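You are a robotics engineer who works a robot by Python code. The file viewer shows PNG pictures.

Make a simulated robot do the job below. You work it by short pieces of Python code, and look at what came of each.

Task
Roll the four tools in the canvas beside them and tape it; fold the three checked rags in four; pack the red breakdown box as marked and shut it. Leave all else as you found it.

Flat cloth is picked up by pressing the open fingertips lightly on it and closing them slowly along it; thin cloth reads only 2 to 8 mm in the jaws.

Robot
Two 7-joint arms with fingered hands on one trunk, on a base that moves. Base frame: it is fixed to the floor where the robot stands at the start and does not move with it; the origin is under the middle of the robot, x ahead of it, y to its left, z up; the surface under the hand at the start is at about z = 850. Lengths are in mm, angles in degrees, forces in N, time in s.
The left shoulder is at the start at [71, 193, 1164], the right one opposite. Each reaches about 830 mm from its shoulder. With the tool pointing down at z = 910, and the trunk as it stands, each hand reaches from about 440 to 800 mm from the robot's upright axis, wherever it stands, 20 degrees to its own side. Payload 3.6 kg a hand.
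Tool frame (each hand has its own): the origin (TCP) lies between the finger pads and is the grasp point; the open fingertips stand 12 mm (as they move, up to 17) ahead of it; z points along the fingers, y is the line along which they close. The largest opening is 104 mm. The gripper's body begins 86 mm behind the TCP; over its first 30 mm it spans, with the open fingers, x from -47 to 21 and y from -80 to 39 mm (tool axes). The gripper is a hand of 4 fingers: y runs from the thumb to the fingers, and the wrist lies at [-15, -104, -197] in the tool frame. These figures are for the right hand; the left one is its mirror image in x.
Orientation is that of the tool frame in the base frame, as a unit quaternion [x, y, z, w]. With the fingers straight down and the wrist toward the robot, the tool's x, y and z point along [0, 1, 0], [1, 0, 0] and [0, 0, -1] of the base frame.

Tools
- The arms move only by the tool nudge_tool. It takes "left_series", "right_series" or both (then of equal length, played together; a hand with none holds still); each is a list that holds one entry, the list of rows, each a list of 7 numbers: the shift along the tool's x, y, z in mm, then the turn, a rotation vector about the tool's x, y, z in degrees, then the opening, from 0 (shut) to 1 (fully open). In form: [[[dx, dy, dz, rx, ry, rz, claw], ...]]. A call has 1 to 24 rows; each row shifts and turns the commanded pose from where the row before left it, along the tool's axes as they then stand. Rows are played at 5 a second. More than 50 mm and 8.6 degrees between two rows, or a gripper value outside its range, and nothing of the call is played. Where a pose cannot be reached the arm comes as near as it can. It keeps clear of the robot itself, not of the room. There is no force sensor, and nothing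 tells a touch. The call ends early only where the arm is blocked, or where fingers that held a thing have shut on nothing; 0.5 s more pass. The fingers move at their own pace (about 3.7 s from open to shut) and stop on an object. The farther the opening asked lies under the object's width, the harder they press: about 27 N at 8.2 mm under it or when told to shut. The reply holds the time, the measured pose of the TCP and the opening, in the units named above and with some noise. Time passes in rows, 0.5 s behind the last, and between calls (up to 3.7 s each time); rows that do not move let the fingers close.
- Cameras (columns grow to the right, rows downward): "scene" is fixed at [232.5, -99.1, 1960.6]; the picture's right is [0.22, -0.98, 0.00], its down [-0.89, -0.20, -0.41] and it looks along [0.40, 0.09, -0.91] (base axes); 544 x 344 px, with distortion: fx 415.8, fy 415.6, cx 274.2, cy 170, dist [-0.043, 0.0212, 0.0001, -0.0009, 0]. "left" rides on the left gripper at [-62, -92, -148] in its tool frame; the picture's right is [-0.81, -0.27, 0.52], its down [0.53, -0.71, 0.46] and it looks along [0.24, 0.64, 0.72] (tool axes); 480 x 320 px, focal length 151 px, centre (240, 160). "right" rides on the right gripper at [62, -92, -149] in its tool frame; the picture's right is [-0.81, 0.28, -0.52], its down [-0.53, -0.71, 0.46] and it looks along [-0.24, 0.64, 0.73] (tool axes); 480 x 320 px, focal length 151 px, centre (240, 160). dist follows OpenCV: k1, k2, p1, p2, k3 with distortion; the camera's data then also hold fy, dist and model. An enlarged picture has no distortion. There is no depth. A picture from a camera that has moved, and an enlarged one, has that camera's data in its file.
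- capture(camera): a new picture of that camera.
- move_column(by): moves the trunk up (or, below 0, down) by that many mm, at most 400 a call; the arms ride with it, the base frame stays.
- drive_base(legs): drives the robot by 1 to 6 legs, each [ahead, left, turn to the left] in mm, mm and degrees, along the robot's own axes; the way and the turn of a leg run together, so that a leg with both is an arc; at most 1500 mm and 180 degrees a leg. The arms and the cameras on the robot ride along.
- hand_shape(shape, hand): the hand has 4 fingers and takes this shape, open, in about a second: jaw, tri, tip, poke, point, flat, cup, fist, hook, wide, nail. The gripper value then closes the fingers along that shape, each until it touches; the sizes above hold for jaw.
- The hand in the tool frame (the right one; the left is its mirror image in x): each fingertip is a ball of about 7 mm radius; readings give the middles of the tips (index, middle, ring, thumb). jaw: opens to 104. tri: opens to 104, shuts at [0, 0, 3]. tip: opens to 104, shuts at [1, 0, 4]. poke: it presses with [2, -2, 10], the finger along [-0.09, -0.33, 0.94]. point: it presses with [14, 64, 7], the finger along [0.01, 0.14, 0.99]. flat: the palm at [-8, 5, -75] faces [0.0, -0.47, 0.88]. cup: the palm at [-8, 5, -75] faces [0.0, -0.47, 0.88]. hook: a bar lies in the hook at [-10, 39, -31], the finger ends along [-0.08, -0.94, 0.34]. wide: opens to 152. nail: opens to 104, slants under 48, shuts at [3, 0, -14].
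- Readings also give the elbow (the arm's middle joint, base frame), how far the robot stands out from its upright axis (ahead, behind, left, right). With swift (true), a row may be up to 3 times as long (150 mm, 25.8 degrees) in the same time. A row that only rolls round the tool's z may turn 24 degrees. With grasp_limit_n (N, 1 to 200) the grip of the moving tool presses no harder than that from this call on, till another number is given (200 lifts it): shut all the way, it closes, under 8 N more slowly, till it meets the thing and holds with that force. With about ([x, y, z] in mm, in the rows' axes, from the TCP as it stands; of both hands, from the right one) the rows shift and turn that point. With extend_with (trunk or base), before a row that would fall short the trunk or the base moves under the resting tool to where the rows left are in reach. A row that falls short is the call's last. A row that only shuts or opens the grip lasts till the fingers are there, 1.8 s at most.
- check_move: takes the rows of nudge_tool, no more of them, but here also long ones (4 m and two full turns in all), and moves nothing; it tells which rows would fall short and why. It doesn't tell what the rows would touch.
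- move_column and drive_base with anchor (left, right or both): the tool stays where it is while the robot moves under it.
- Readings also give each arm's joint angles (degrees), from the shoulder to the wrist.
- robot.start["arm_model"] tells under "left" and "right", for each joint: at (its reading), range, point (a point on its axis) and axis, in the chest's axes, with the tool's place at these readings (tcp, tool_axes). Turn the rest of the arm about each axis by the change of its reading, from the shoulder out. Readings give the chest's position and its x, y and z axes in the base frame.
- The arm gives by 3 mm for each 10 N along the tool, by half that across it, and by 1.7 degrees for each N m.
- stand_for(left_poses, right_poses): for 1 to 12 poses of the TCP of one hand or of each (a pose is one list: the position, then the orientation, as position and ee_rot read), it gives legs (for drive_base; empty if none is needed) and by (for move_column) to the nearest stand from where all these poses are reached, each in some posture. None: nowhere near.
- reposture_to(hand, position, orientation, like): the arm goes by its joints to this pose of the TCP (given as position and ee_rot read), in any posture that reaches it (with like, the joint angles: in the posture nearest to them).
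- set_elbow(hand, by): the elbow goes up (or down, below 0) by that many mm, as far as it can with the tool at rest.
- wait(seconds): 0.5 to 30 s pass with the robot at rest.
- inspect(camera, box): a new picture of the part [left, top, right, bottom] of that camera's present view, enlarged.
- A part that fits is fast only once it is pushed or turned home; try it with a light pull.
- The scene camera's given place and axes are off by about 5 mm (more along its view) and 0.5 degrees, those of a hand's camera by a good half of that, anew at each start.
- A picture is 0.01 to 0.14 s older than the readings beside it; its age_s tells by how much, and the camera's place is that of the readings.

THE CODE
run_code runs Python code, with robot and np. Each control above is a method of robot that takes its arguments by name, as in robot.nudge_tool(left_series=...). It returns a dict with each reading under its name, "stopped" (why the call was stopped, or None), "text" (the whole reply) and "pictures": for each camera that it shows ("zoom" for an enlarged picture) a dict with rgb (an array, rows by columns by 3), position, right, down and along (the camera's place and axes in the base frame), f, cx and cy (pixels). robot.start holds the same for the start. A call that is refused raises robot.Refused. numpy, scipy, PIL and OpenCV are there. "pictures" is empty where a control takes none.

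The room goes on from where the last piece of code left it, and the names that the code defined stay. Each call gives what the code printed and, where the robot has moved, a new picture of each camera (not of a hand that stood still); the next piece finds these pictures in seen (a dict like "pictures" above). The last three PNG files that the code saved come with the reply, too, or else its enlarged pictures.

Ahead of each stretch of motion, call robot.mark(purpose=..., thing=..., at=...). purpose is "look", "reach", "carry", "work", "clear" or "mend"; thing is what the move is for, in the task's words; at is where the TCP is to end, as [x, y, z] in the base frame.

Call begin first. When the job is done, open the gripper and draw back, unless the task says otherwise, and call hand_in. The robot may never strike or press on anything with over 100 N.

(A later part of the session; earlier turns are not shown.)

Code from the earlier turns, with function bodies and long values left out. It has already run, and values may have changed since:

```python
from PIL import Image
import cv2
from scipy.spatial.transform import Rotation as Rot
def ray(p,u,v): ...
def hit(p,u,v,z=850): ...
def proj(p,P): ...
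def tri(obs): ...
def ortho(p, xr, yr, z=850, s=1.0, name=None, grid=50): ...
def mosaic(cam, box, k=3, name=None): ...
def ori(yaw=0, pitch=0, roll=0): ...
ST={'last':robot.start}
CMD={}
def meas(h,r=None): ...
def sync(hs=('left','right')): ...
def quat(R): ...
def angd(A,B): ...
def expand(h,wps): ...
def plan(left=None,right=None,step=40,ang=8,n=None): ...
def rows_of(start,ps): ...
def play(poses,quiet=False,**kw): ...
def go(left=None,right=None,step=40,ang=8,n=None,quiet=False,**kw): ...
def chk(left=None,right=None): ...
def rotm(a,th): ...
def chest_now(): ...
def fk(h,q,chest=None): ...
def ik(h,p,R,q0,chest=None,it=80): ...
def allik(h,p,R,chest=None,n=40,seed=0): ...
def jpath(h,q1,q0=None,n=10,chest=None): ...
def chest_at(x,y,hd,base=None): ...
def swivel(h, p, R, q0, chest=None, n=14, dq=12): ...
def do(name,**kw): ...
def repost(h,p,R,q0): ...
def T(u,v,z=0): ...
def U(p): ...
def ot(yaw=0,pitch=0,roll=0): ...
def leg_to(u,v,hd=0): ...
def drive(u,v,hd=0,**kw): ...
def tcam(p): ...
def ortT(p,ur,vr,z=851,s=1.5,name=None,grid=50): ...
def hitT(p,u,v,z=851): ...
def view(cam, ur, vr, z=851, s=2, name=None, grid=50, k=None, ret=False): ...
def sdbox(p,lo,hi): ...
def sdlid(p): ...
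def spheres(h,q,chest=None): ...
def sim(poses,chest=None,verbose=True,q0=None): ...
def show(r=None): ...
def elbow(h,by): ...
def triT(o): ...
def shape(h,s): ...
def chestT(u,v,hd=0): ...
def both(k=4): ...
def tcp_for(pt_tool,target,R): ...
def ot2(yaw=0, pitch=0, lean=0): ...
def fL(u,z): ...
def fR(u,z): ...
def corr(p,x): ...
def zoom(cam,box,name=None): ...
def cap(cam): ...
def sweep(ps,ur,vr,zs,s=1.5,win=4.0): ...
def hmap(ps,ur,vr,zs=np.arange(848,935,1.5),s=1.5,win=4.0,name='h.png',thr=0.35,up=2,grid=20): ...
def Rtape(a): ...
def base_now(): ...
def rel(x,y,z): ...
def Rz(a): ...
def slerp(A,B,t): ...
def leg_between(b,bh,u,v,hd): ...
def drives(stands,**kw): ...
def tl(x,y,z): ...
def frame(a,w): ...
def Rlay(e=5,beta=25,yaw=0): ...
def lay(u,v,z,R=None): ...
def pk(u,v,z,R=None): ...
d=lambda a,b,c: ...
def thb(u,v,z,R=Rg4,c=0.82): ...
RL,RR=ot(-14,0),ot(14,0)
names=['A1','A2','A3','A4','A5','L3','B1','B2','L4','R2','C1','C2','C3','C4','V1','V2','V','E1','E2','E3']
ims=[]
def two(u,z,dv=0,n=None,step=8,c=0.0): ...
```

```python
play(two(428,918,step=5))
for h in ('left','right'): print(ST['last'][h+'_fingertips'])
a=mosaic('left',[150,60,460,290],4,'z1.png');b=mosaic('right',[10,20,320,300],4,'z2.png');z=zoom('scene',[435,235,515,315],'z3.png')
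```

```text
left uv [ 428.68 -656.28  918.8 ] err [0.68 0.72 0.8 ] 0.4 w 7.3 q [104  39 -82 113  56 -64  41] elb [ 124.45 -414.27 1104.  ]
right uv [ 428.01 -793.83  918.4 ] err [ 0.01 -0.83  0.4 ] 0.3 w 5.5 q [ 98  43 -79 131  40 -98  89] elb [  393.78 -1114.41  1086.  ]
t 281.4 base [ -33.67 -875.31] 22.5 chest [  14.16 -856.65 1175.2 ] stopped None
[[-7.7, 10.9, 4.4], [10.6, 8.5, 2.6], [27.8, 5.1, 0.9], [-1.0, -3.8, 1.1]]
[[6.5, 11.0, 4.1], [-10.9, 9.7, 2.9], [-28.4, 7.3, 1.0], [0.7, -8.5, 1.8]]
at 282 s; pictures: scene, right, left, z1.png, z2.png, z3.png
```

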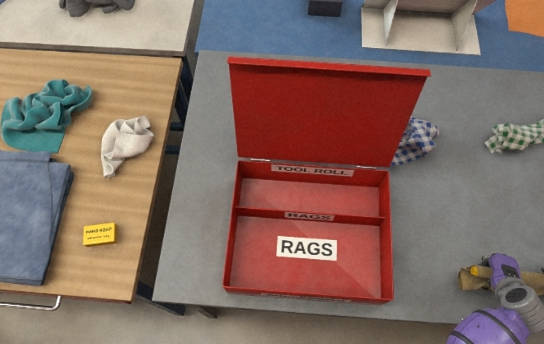

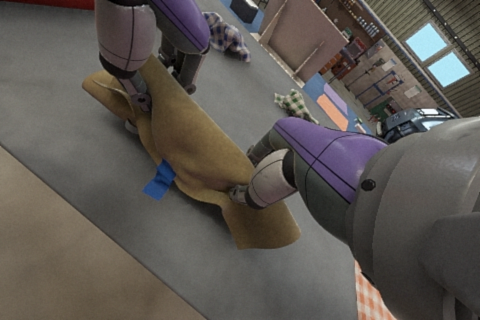

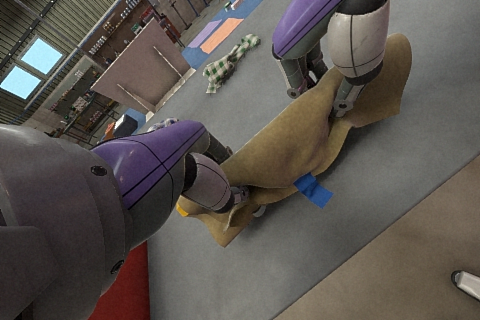

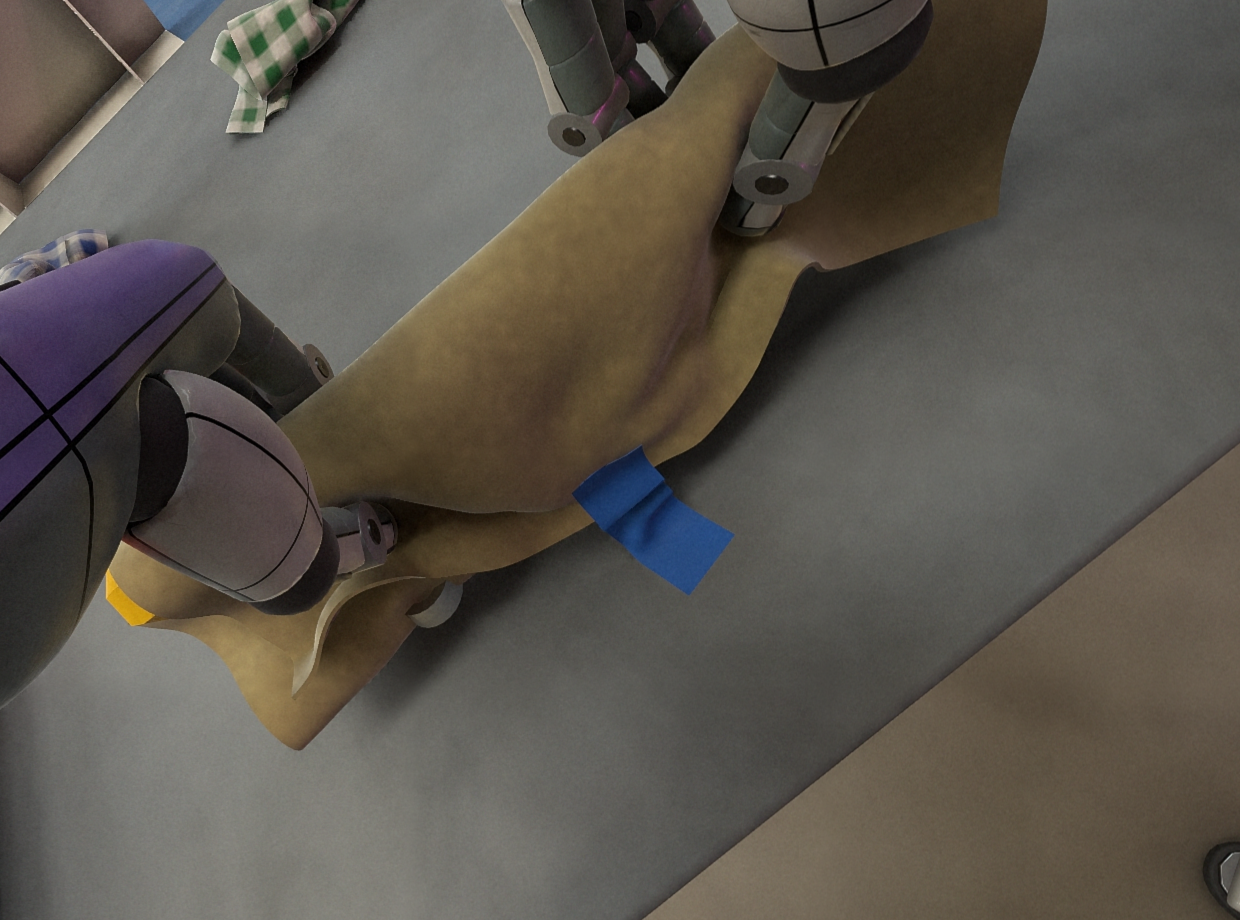

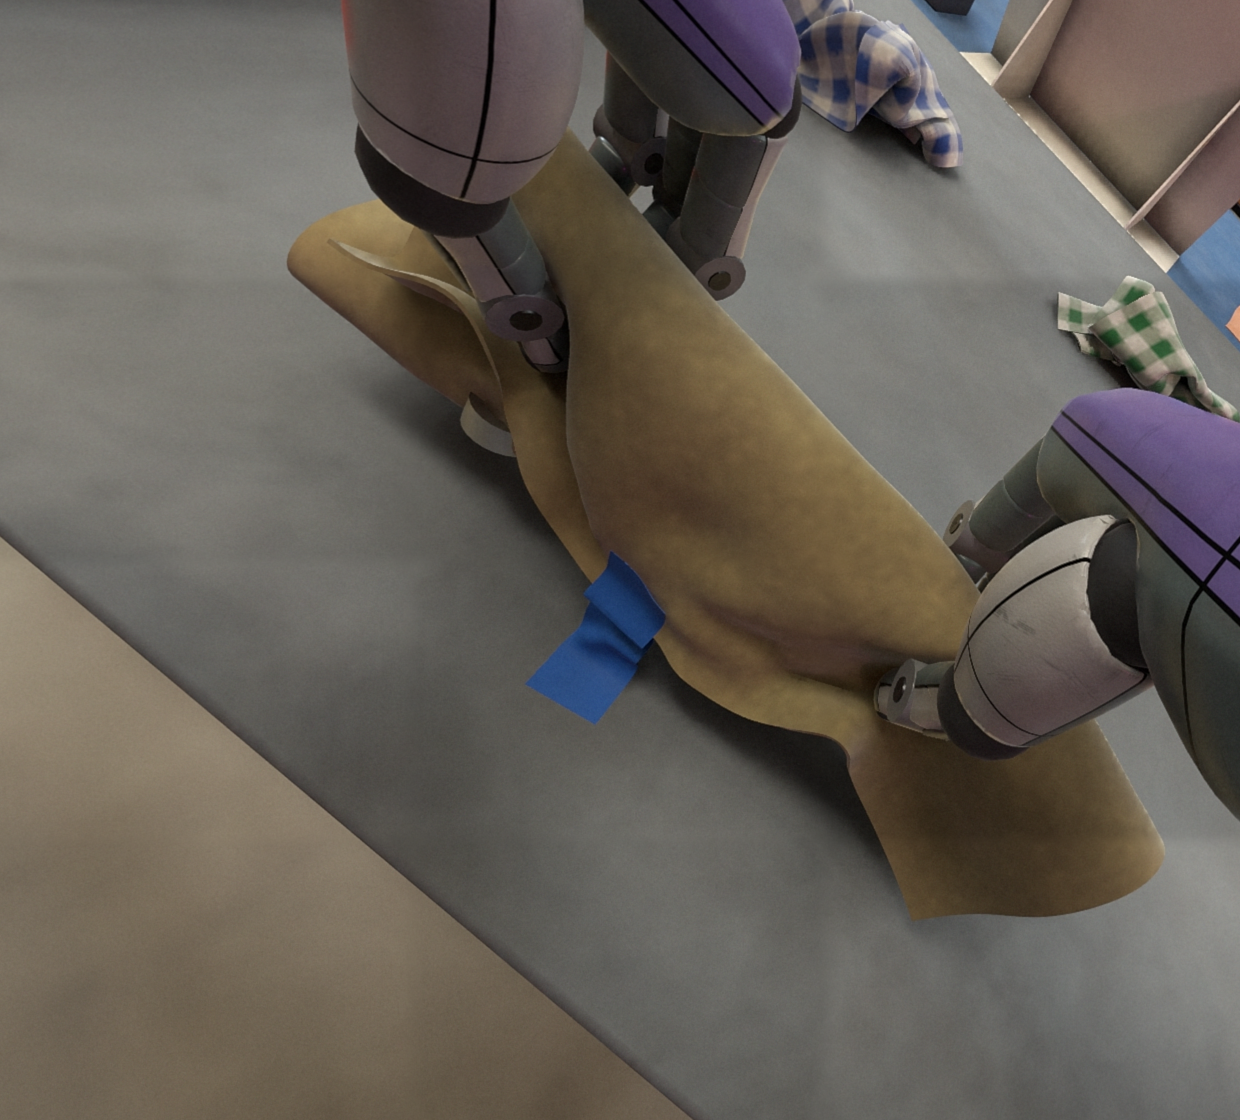

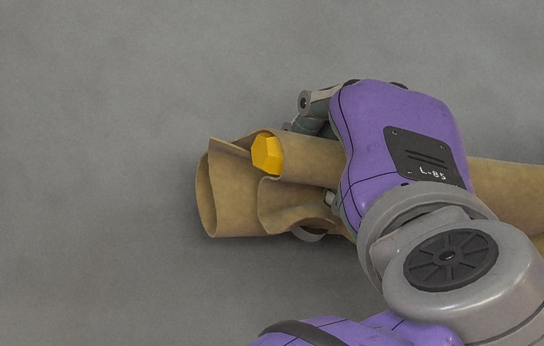

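```python
play(two(415,947,step=5))
for h in ('left','right'): print(ST['last'][h+'_fingertips'])
a=mosaic('left',[150,60,460,290],4,'z1.png');b=mosaic('right',[10,20,320,300],4,'z2.png');z=zoom('scene',[435,235,515,315],'z3.png')
```

```text
left uv [ 415.95 -656.88  947.  ] err [0.95 0.12 0.  ] 0.3 w 7.3 q [107  41 -81 116  59 -67  42] elb [ 120.26 -408.58 1121.  ]
right uv [ 415.39 -794.35  946.9 ] err [ 0.39 -1.35 -0.1 ] 0.2 w 1.1 q [ 101   42  -76  134   44 -103   90] elb [  398.78 -1108.09  1097.  ]
t 283.9 base [ -33.67 -875.31] 22.5 chest [  13.93 -856.82 1175.8 ] stopped None
[[-7.7, 10.9, 4.4], [10.6, 8.5, 2.6], [27.8, 5.1, 0.9], [-1.0, -3.8, 1.1]]
[[7.0, 10.6, 3.1], [-11.1, 7.0, 2.5], [-28.3, 4.6, 1.1], [1.1, -7.9, 3.2]]
at 291 s; pictures: scene, right, left, z1.png, z2.png, z3.png
```

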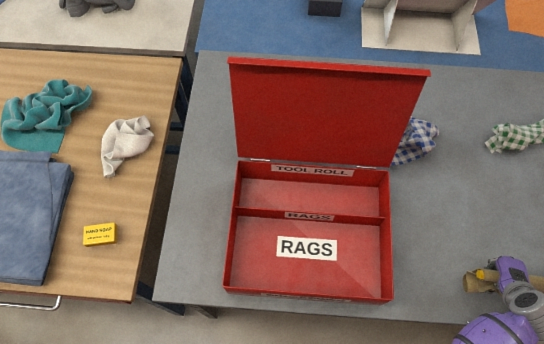

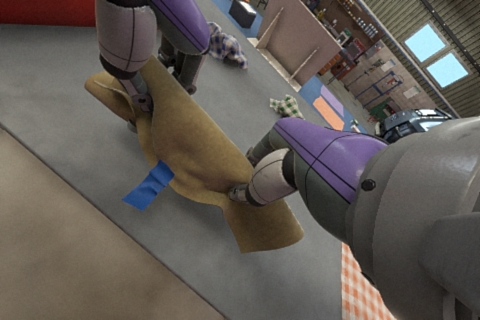

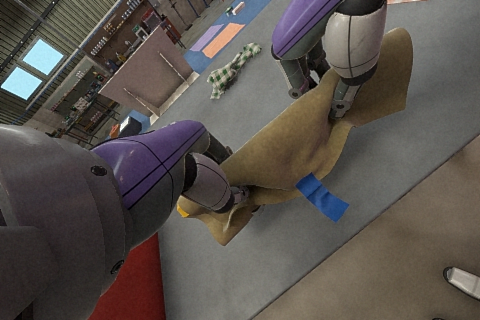

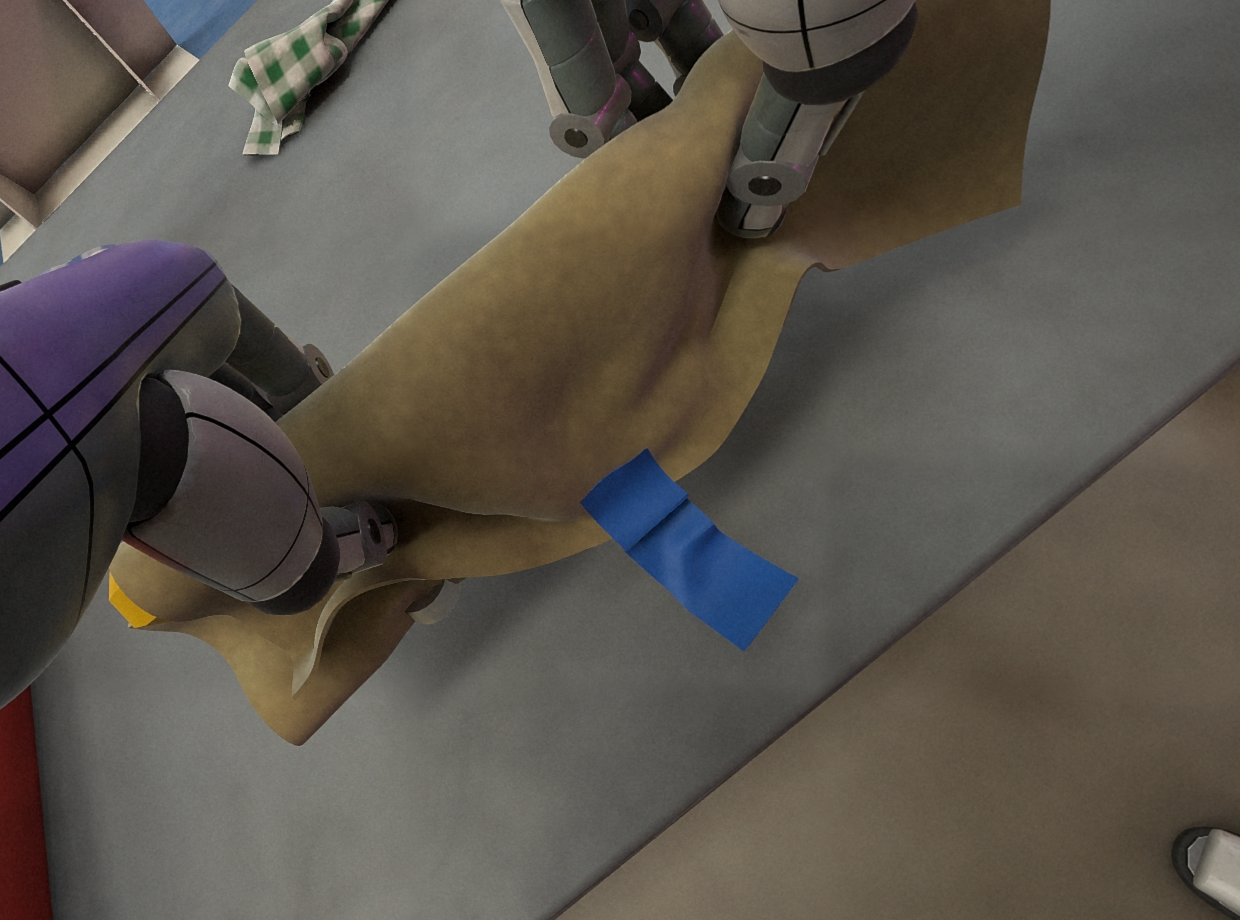

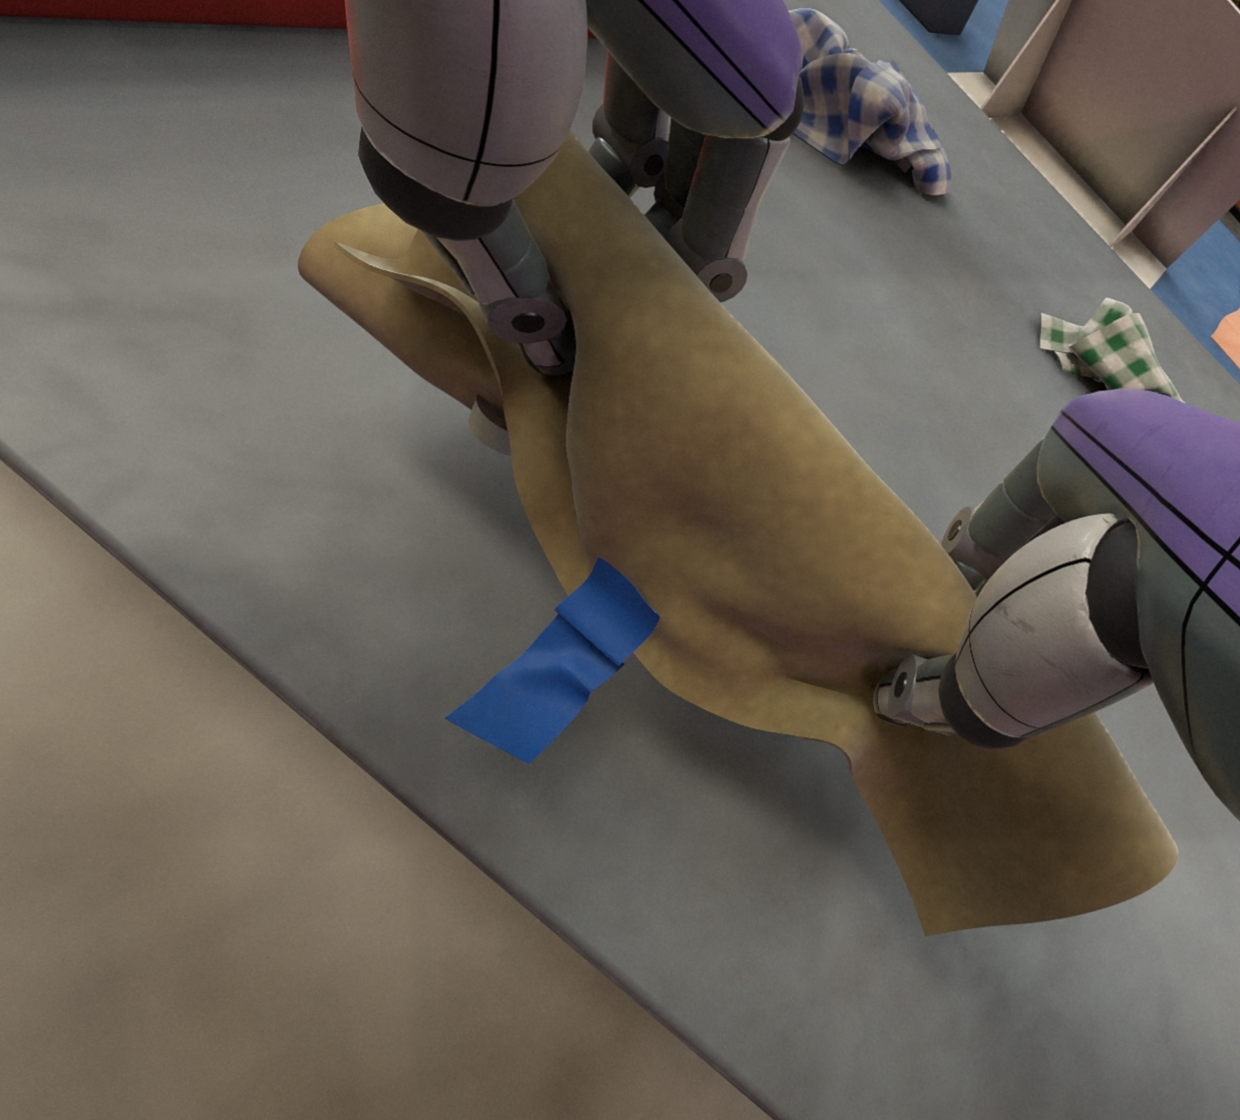

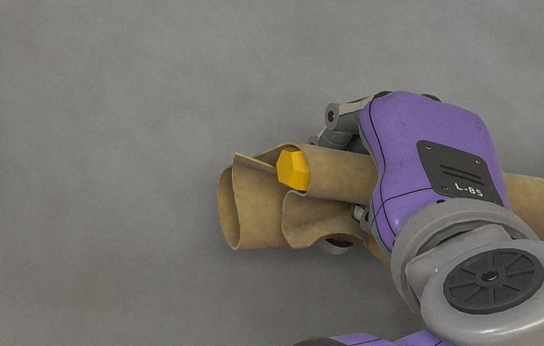

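```python
def tt(*x):
    return triT(*x)
S_=z
pts={'ring':((a,425,622),(b,480,440),(z,335,252)),
'fold_left_end':((a,300,745),(b,300,268),(z,237,248)),
'tail_corner_left':((a,293,695),(b,338,243),(z,290,246)),
'tape_end_L':((a,744,650),(b,446,717)),
'tape_end_R':((a,798,578),(b,529,763)),
'tape_far_L':((a,582,502),(b,599,557)),
'tape_far_R':((a,646,448),(b,660,618)),
'edge_at_tape_L':((a,610,538),(b,566,596)),
'edge_at_tape_R':((a,678,478),(b,634,655)),
'tail_corner_right':((a,1021,204),(b,925,935)),
'kink':((a,815,266),(b,848,750)),
'handle':((a,133,625),(z,293,188)),
}
for k,v in pts.items():
    try: print(k,triT(*v))
    except Exception as e: print(k,e)
```

```text
ring triT() takes 1 positional argument but 3 were given
fold_left_end triT() takes 1 positional argument but 3 were given
tail_corner_left triT() takes 1 positional argument but 3 were given
tape_end_L triT() takes 1 positional argument but 2 were given
tape_end_R triT() takes 1 positional argument but 2 were given
tape_far_L triT() takes 1 positional argument but 2 were given
tape_far_R triT() takes 1 positional argument but 2 were given
edge_at_tape_L triT() takes 1 positional argument but 2 were given
edge_at_tape_R triT() takes 1 positional argument but 2 were given
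tail_corner_right triT() takes 1 positional argument but 2 were given
kink triT() takes 1 positional argument but 2 were given
handle triT() takes 1 positional argument but 2 were given
at 291 s; pictures: none, as the robot has not moved
```

```python
for k,v in pts.items():
    try: print(k,triT(list(v)))
    except Exception as e: print(k,e)
```

```text
ring (array([ 393.55, -650.1 ,  912.34]), array([3.9, 3. , 1.6]))
fold_left_end (array([ 390.07, -592.25,  919.51]), array([2.2, 1. , 1.4]))
tail_corner_left (array([ 390.11, -611.01,  944.63]), array([1.1, 0.9, 0.3]))
tape_end_L (array([ 336.81, -710.37,  900.53]), array([0.8, 0.8]))
tape_end_R (array([ 340.77, -733.25,  902.53]), array([0.7, 0.7]))
tape_far_L (array([ 382.68, -707.02,  928.75]), array([0.8, 0.8]))
tape_far_R (array([ 382.34, -730.04,  927.46]), array([0.5, 0.5]))
edge_at_tape_L (array([ 375.21, -706.17,  913.22]), array([0.2, 0.2]))
edge_at_tape_R (array([ 374.62, -731.45,  915.58]), array([0.4, 0.4]))
tail_corner_right (array([ 375.64, -857.27,  898.3 ]), array([1.2, 1.2]))
kink (array([ 385.77, -792.73,  936.46]), array([1.4, 1.4]))
handle (array([ 414.55, -598.32,  983.56]), array([0.2, 0.2]))
at 291 s; pictures: none, as the robot has not moved
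```

```python
def rv(a): # turn about the table's v axis; a>0 = fingers forward
    return Rot.from_rotvec(-np.radians(a)*(T(0,1,0)-T(0,0,0))).as_matrix()
print(U(rv(-45)@ot(0,0)[:,2]),U(ot(0,-45)[:,2]))
def twow(ws,c=0.0):
    return dict(left=[(T(u,-657,z),rv(a)@RL,c) for u,z,a in ws],right=[(T(u,-793,z),rv(a)@RR,c) for u,z,a in ws])
for ws in ([(420,935,-20),(422,900,-30),(440,880,-40),(455,868,-45)],[(430,935,-15),(435,900,-25),(455,880,-30),(470,868,-32)]):
    P=plan(**twow(ws),step=10,ang=4);res=sim(P)
    for h in res: print(h,np.array([r[0] for r in res[h]]).min(0),np.array([r[0] for r in res[h]]).max(0))
    r=robot.check_move(**{h+'_series':[rows_of(CMD[h],plan(**twow(ws),step=1e9,ang=170)[h])] for h in ('left','right')});print(r['text'])
```

```text
[-0.71  0.   -0.71] [-0.71  0.   -0.71]
left rows 14 fail None {'box': (147, 'forearm', 10), 'lid': (237, 'wrist', 13), 'table': (18, 'palm', 13)} q [107.46   4.5  -86.03  44.21  90.86 -90.33   6.34] elb [ 243.57 -558.97 1109.48]
right rows 14 fail None {'box': (343, 'cam', 13), 'lid': (393, 'cam', 13), 'table': (18, 'palm', 13)} q [ 93.41  37.35 -68.85  87.68  81.45 -89.73  58.07] elb [  393.4  -1090.2   1064.61]
arm-arm 20 13
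left [107.46   4.5  -86.03  44.21  63.69 -90.33   6.34] [110.48  39.02 -80.81 113.15  90.86 -68.71  39.93]
right [  93.41   37.35  -74.67   87.68   48.36 -101.21   58.07] [100.52  43.02 -68.85 131.29  81.45 -89.53  88.76]
every row is in reach
left fingertips at the last pose, as now bent (base frame): [[554.0, -590.0, 859.0], [553.0, -571.0, 858.0], [553.0, -554.0, 859.0], [545.0, -581.0, 871.0]]
right fingertips at the last pose, as now bent (base frame): [[570.0, -709.0, 859.0], [574.0, -726.0, 859.0], [579.0, -743.0, 860.0], [561.0, -721.0, 871.0]]
left rows 13 fail None {'box': (144, 'forearm', 11), 'lid': (256, 'flange', 12), 'table': (31, 'palm', 12)} q [106.77  13.48 -84.67  62.52  84.59 -79.73  14.2 ] elb [ 221.53 -515.03 1107.05]
right rows 13 fail None {'box': (344, 'cam', 12), 'lid': (404, 'palm', 12), 'table': (31, 'palm', 12)} q [ 94.22  40.21 -70.93  97.07  70.39 -85.85  63.82] elb [  392.04 -1104.48  1070.61]
arm-arm 20 0
left [106.77  13.48 -84.67  62.52  63.43 -79.73  14.2 ] [109.8   38.78 -80.85 112.68  84.59 -68.41  39.77]
right [  94.22   40.21  -74.81   97.07   47.99 -100.86   63.82] [100.51  43.28 -70.85 130.96  70.39 -85.85  88.42]
every row is in reach
left fingertips at the last pose, as now bent (base frame): [[571.0, -587.0, 860.0], [570.0, -569.0, 860.0], [570.0, -552.0, 861.0], [560.0, -579.0, 870.0]]
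right fingertips at the last pose, as now bent (base frame): [[586.0, -707.0, 860.0], [590.0, -724.0, 860.0], [596.0, -740.0, 862.0], [576.0, -718.0, 869.0]]
at 291 s; pictures: scene
```

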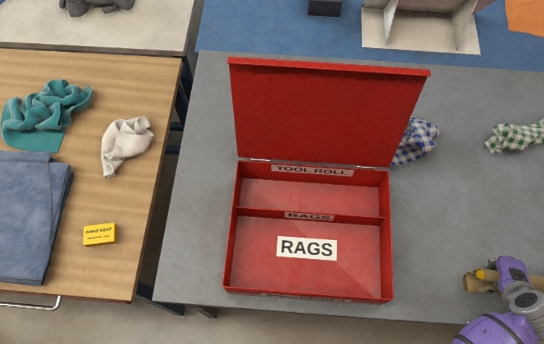

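```python
robot.mark(purpose='carry',thing='tool roll',at=list(T(455,-657,872)))
P=plan(**twow([(420,935,-20),(424,905,-32)]),step=10,ang=5);play(P)
for h in ('left','right'): print(ST['last'][h+'_fingertips'])
a=mosaic('left',[150,60,460,290],3,'z1.png');b=mosaic('right',[10,20,320,300],3,'z2.png');z=zoom('scene',[435,235,515,315],'z3.png')
```

```text
left uv [ 424.9  -657.23  904.8 ] err [ 0.9  -0.23 -0.2 ] 0.3 w 7.1 q [109  22 -84  81  86 -83  24] elb [ 195.24 -474.53 1122.  ]
right uv [ 424.43 -794.1   905.1 ] err [ 0.43 -1.1   0.1 ] 0.5 w 0.0 q [ 96  42 -69 109  72 -91  73] elb [  392.64 -1115.25  1081.  ]
t 292.7 base [ -33.57 -875.32] 22.5 chest [  14.03 -856.83 1175.8 ] stopped None
[[-7.7, 10.9, 4.4], [10.6, 8.5, 2.6], [27.8, 5.1, 0.9], [-1.0, -3.8, 1.1]]
[[5.2, 7.5, 3.6], [-9.6, 6.2, 3.3], [-27.5, 2.6, 1.3], [0.2, -6.9, 3.5]]
at 293 s; pictures: scene, right, left, z1.png, z2.png, z3.png
```

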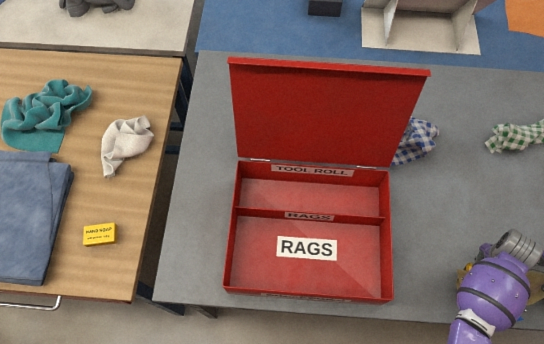

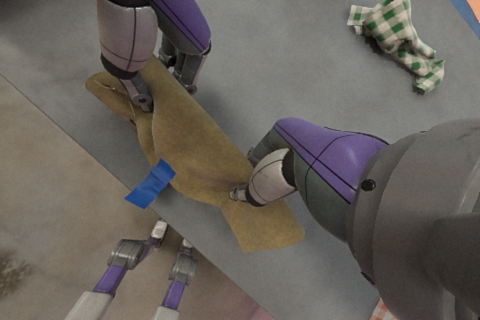

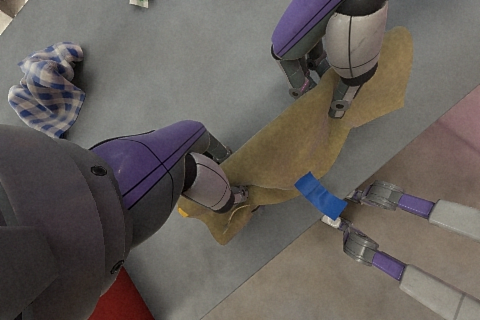

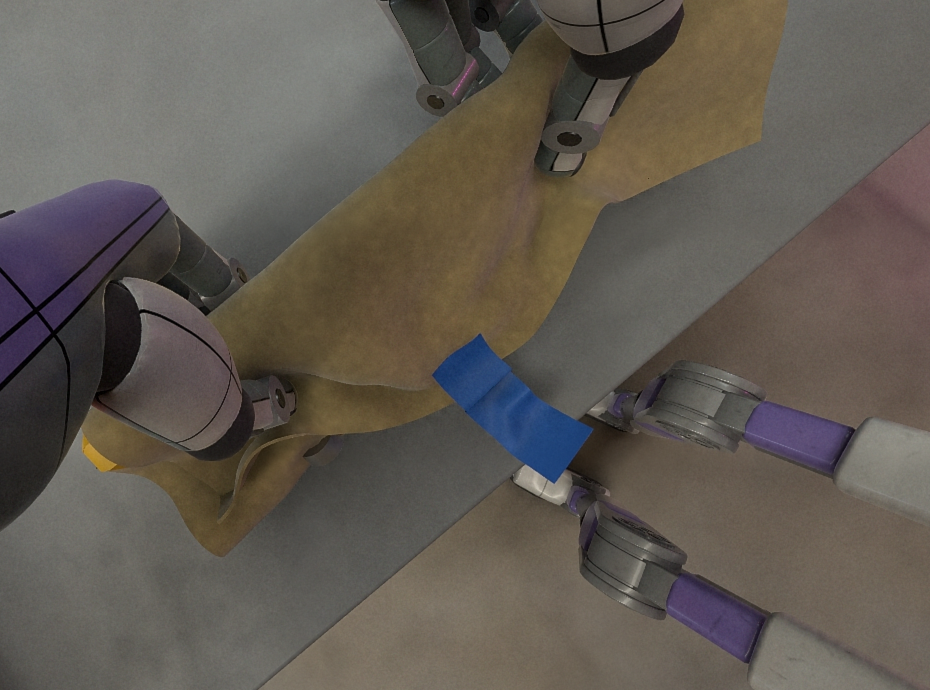

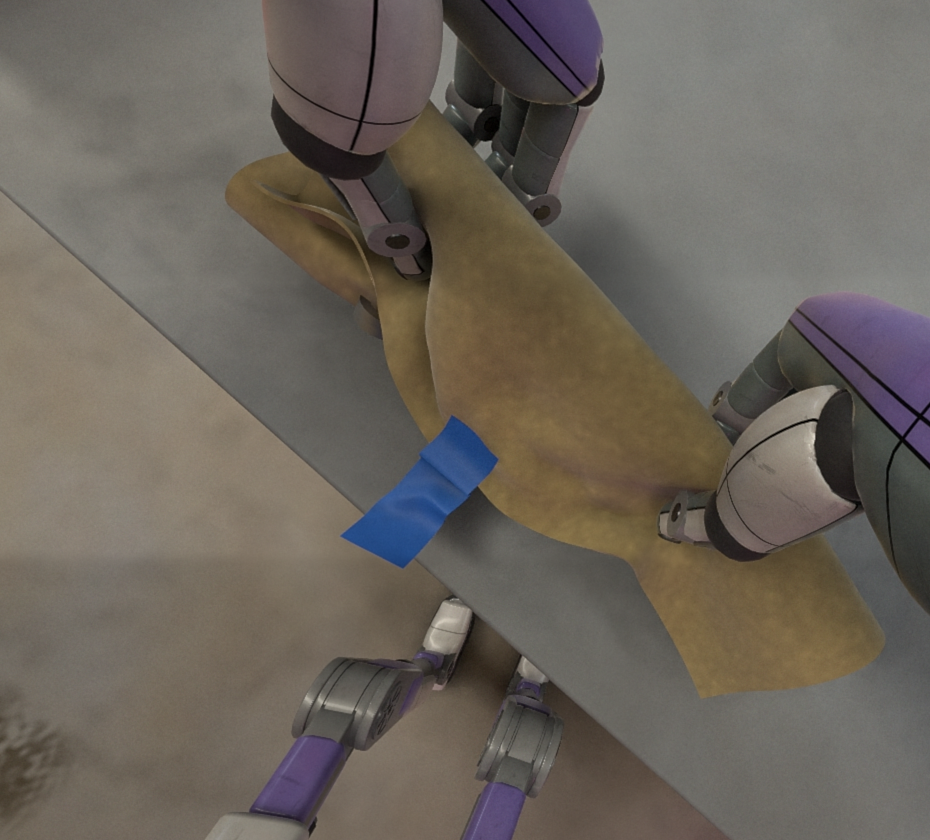

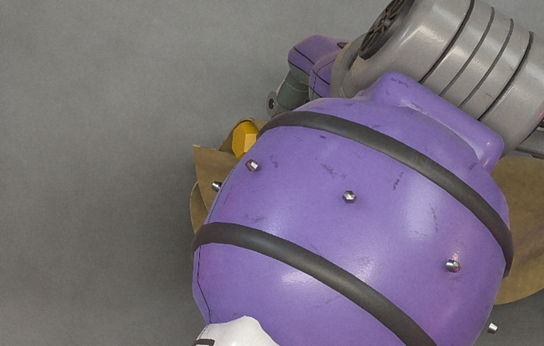

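```python
P=plan(**twow([(432,888,-40),(452,871,-48)]),step=6,ang=4);sim(P);play(P)
for h in ('left','right'): print(ST['last'][h+'_fingertips'])
a=mosaic('left',[150,40,460,290],3,'z1.png');b=mosaic('right',[10,20,320,300],3,'z2.png')
```

```text
left rows 9 fail None {'box': (149, 'forearm', 3), 'lid': (232, 'wrist', 8), 'table': (18, 'palm', 8)} q [107.76   1.73 -86.3   38.55  91.87 -93.16   3.92] elb [ 249.15 -573.11 1111.02]
right rows 9 fail None {'box': (343, 'cam', 8), 'lid': (390, 'cam', 8), 'table': (18, 'palm', 8)} q [ 93.59  36.74 -68.61  85.58  84.1  -90.91  57.01] elb [  394.24 -1086.88  1064.71]
arm-arm 20 3
left uv [ 452.21 -657.21  875.7 ] err [ 0.21 -0.21  4.7 ] 0.6 w 6.1 q [108   0 -85  36  91 -94   2] elb [ 251.08 -580.07 1113.  ]
right uv [ 451.71 -794.28  874.3 ] err [-0.29 -1.28  3.3 ] 0.6 w 0.0 q [ 93  37 -68  85  84 -92  56] elb [  393.87 -1087.12  1065.1 ]
t 295.1 base [ -33.67 -875.31] 22.5 chest [  12.53 -857.41 1176.1 ] stopped None
[[-6.6, 9.2, 4.2], [10.6, 7.5, 3.7], [27.8, 5.1, 0.9], [-1.6, -5.6, 1.4]]
[[5.2, 7.5, 3.6], [-10.7, 5.1, 2.4], [-27.5, 2.6, 1.3], [1.6, -6.8, 3.0]]
at 301 s; pictures: scene, right, left, z1.png, z2.png
```

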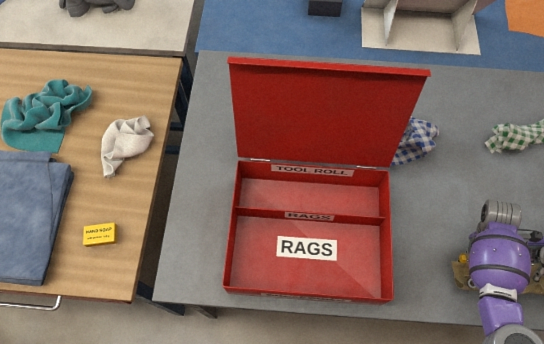

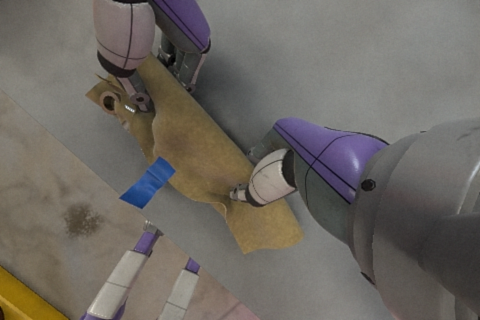

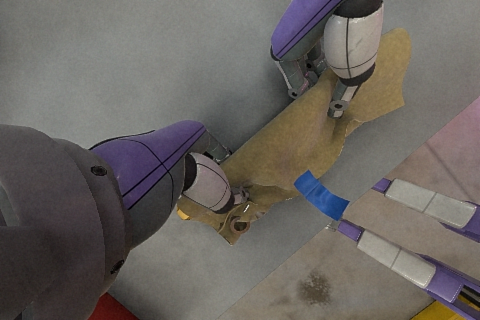

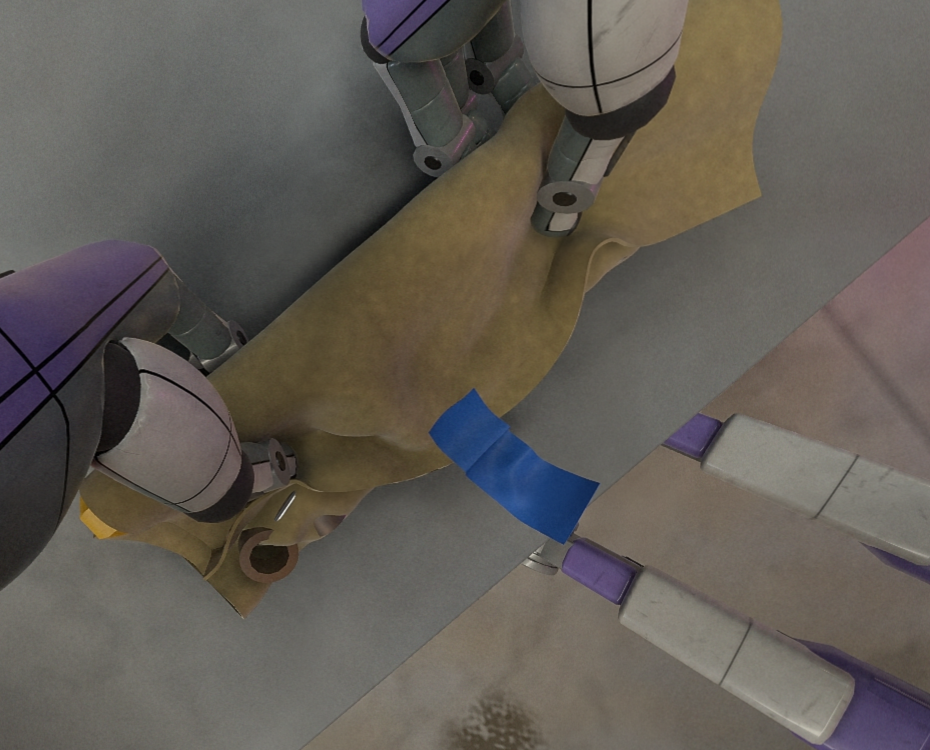

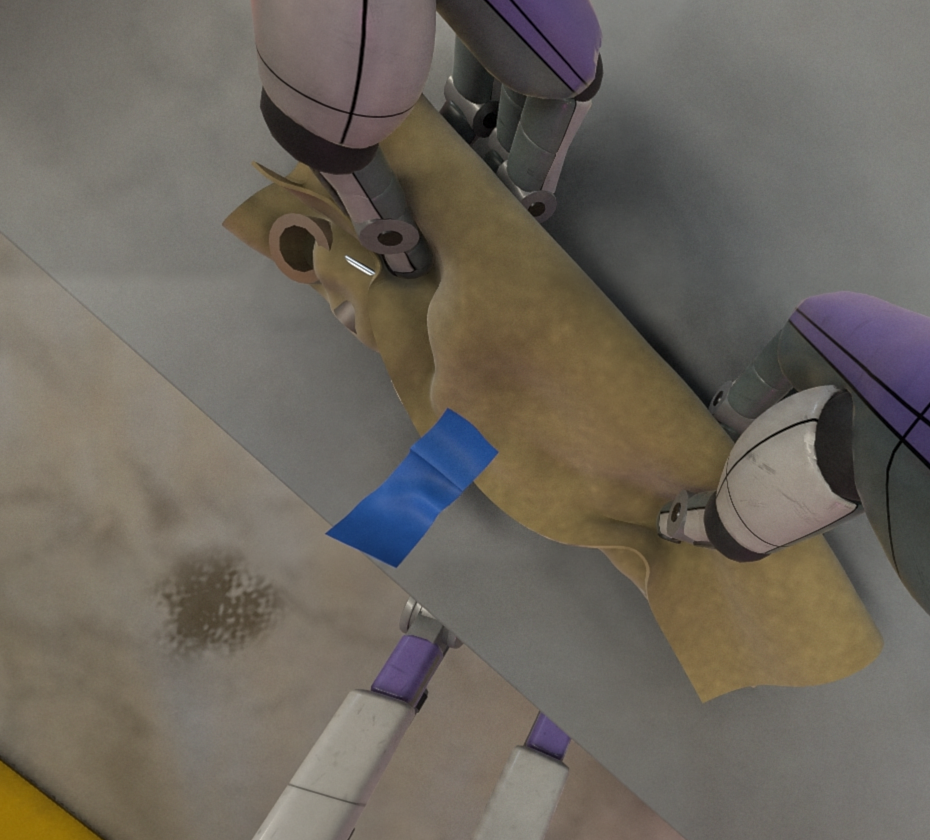

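```python
a=mosaic('left',[190,170,300,260],6,'z1.png');b=mosaic('right',[70,60,170,160],6,'z2.png');z=zoom('scene',[435,235,515,315],'z3.png')
```

```text
at 304 s; pictures: z1.png, z2.png, z3.png
```

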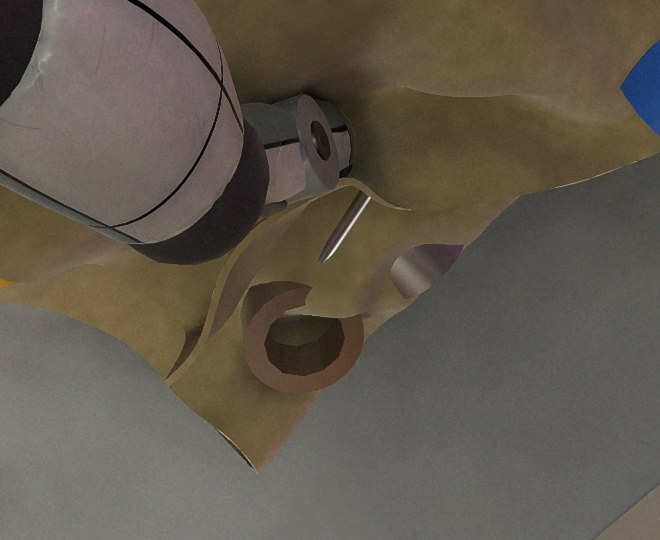

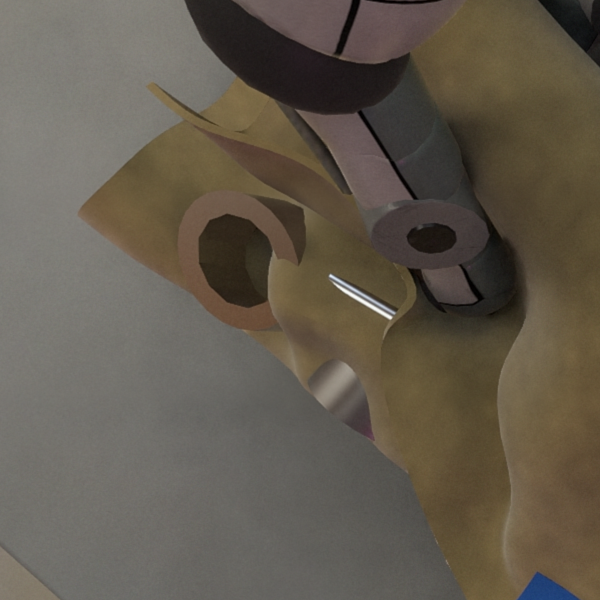

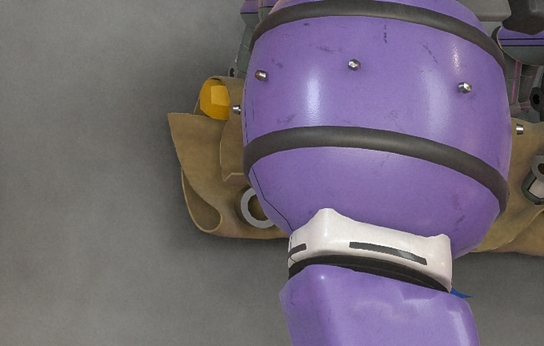

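```python
W={}
for h in ('left','right'):
    p,R,_=CMD[h]
    p1=p+d(3,0,6)
    p2=p1-R[:,1]*21
    p3=p2+d(30,0,8)
    p4=p3+d(25,0,25)
    W[h]=[(p1,R,0.0),(p2,R,0.45),(p3,R,0.5),(p4,R,0.5)]
P=plan(**W,n=[1,7,4,3]);sim(P)
```

```text
left rows 15 fail 12 {'box': (165, 'forearm', 7), 'lid': (221, 'wrist', 11), 'table': (24, 'palm', 0)} q [113.7   -5.31 -83.96  24.    91.77 -97.99  -2.96] elb [ 261.62 -609.05 1145.57]
right rows 15 fail None {'box': (345, 'cam', 0), 'lid': (379, 'cam', 14), 'table': (24, 'palm', 0)} q [100.56  33.78 -66.33  74.45  86.66 -97.42  50.28] elb [  404.69 -1067.82  1094.76]
arm-arm 20 0
at 304 s; pictures: none, as the robot has not moved
```

```python
W={}
for h,Rb in (('left',RL),('right',RR)):
    p,R,_=CMD[h]
    p1=p+d(3,0,6)
    p2=p1-R[:,1]*22
    p3=p2+d(32,0,6)
    p4=p3+d(28,0,28)
    W[h]=[(p1,R,0.0),(p2,R,0.47),(p3,rv(-42)@Rb,0.55),(p4,rv(-25)@Rb,0.6)]
P=plan(**W,n=[1,7,4,3]);sim(P)
robot.mark(purpose='clear',thing='tool roll',at=list(W['left'][-1][0]))
play(P)
a=mosaic('left',[150,40,480,320],3,'z1.png');b=mosaic('right',[0,40,330,320],3,'z2.png')
```

```text
left rows 15 fail None {'box': (165, 'forearm', 7), 'lid': (231, 'wrist', 0), 'table': (24, 'palm', 0)} q [112.17  13.66 -82.52  62.34  84.79 -78.96  13.45] elb [ 223.6  -512.96 1137.87]
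right rows 15 fail None {'box': (345, 'cam', 0), 'lid': (389, 'cam', 0), 'table': (24, 'palm', 0)} q [100.37  41.11 -68.87  98.14  69.25 -89.79  62.9 ] elb [  398.16 -1106.59  1099.22]
arm-arm 20 0
left uv [ 502.21 -651.62  927.5 ] err [1.49 0.05 0.64] 0.3 w 64.0 q [112  13 -83  62  85 -79  13] elb [ 225.6  -514.52 1139.  ]
right uv [ 501.51 -799.99  927.  ] err [ 0.8  -1.67  0.14] 0.2 w 63.0 q [100  42 -69  99  69 -89  63] elb [  398.64 -1109.08  1100.  ]
t 307.4 base [ -33.57 -875.32] 22.5 chest [  13.77 -857.2  1176.8 ] stopped None
at 307 s; pictures: scene, right, left, z1.png, z2.png
```

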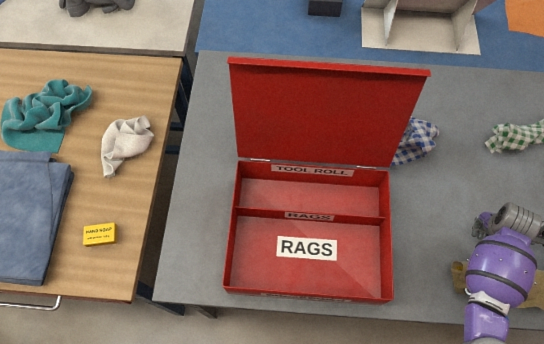

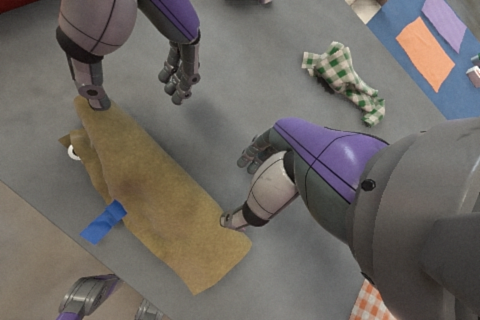

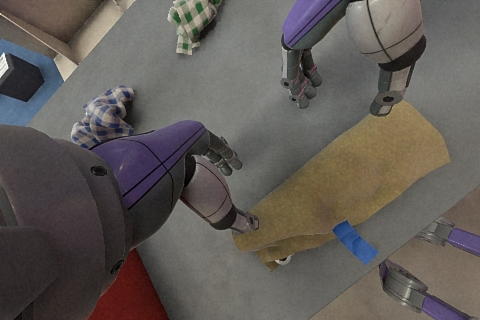

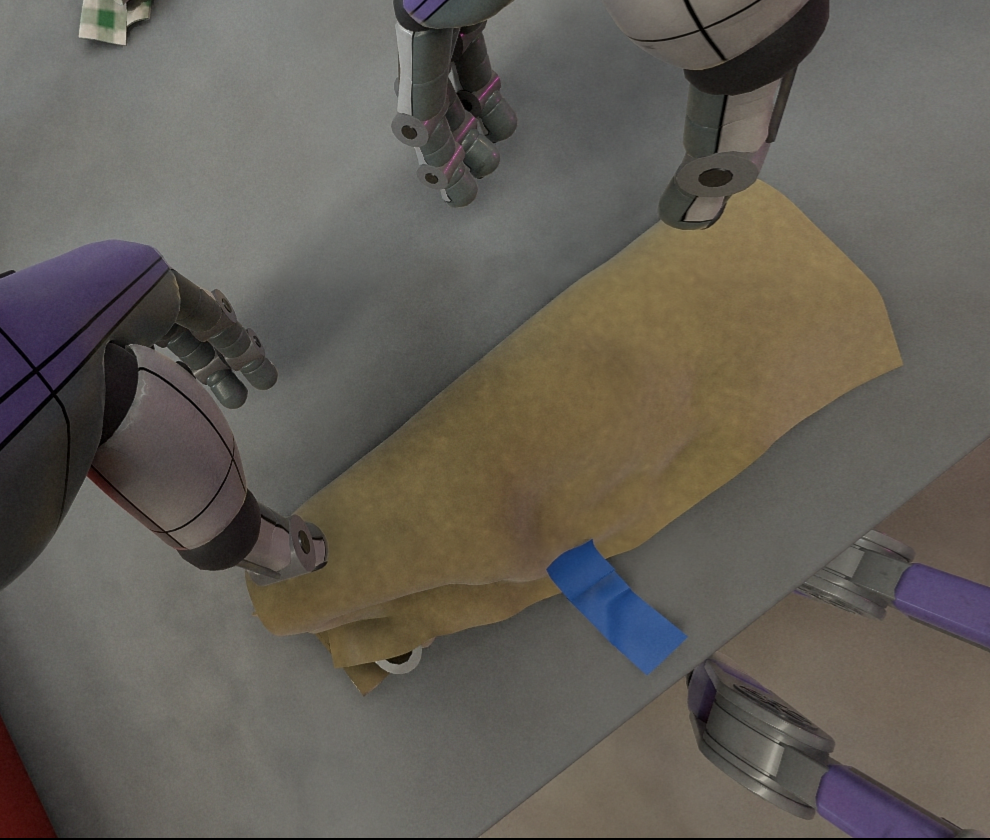

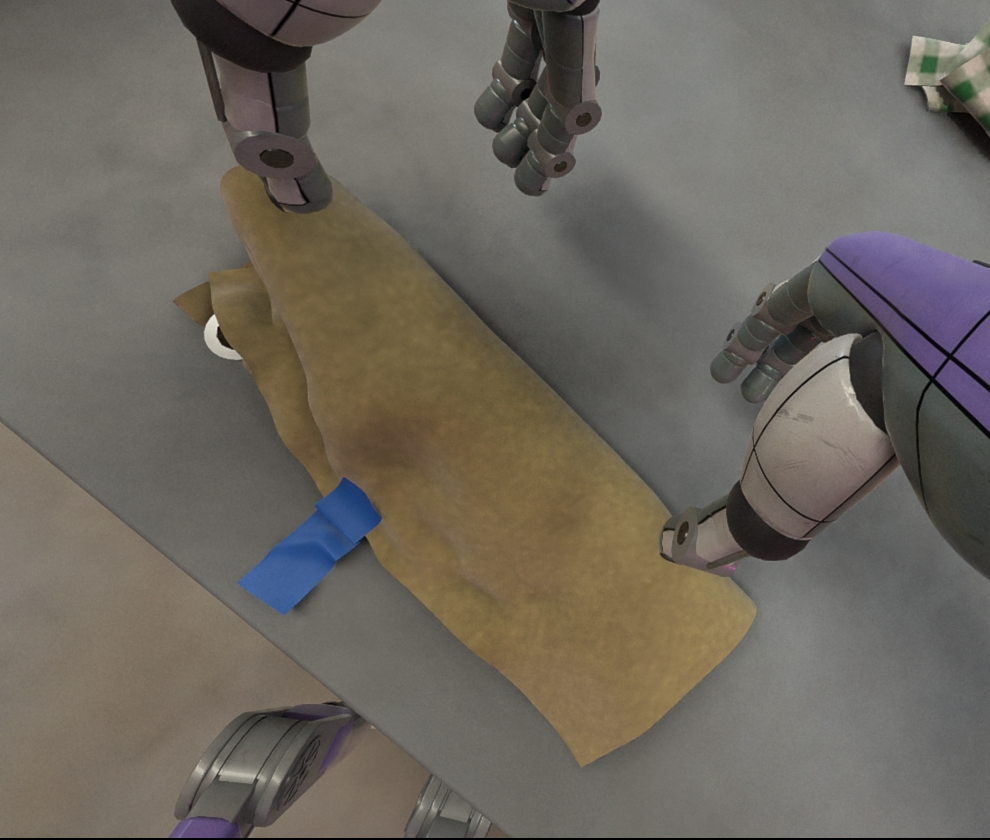

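```python
pts={'ring':((a,400,660),(b,222,337)),
'fold_left_end':((a,365,694),(b,174,300)),
'tail_corner_left':((a,338,667),(b,210,272)),
'tape_end_L':((a,648,674),(b,239,582)),
'tape_end_R':((a,687,636),(b,285,613)),
'tape_far_L':((a,547,567),(b,344,478)),
'tape_far_R':((a,591,540),(b,380,517)),
'edge_at_tape_L':((a,561,592),(b,322,499)),
'edge_at_tape_R':((a,606,560),(b,366,537)),
'tail_corner_right':((a,902,365),(b,583,767)),
}
for k,v in pts.items(): print(k,triT(list(v)))
Z,S,X,Y=hmap([a,b],(330,520),(-900,-570),np.arange(848,915,1.0),s=1.5,win=4,grid=10,up=3)
m2=view('right',(330,540),(-920,-560),860,3,'s2.png',grid=20)
z=zoom('scene',[435,240,505,310],'z3.png')
```

```text
ring (array([ 401.84, -622.47,  872.22]), array([1.1, 1.1]))
fold_left_end (array([ 401.02, -600.31,  873.51]), array([1.1, 1.1]))
tail_corner_left (array([ 416.  , -596.65,  870.66]), array([1.6, 1.6]))
tape_end_L (array([ 336.55, -698.61,  859.96]), array([1.1, 1.1]))
tape_end_R (array([ 339.5 , -720.89,  862.37]), array([1., 1.]))
tape_far_L (array([ 393.  , -699.04,  874.31]), array([0.6, 0.6]))
tape_far_R (array([ 389.83, -720.51,  872.4 ]), array([0.8, 0.8]))
edge_at_tape_L (array([ 378.1 , -696.23,  862.13]), array([0.4, 0.4]))
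edge_at_tape_R (array([ 376.36, -720.41,  859.94]), array([1., 1.]))
tail_corner_right (array([ 359.64, -865.39,  852.91]), array([0.8, 0.8]))
at 307 s; pictures: h.png, s2.png, z3.png
```

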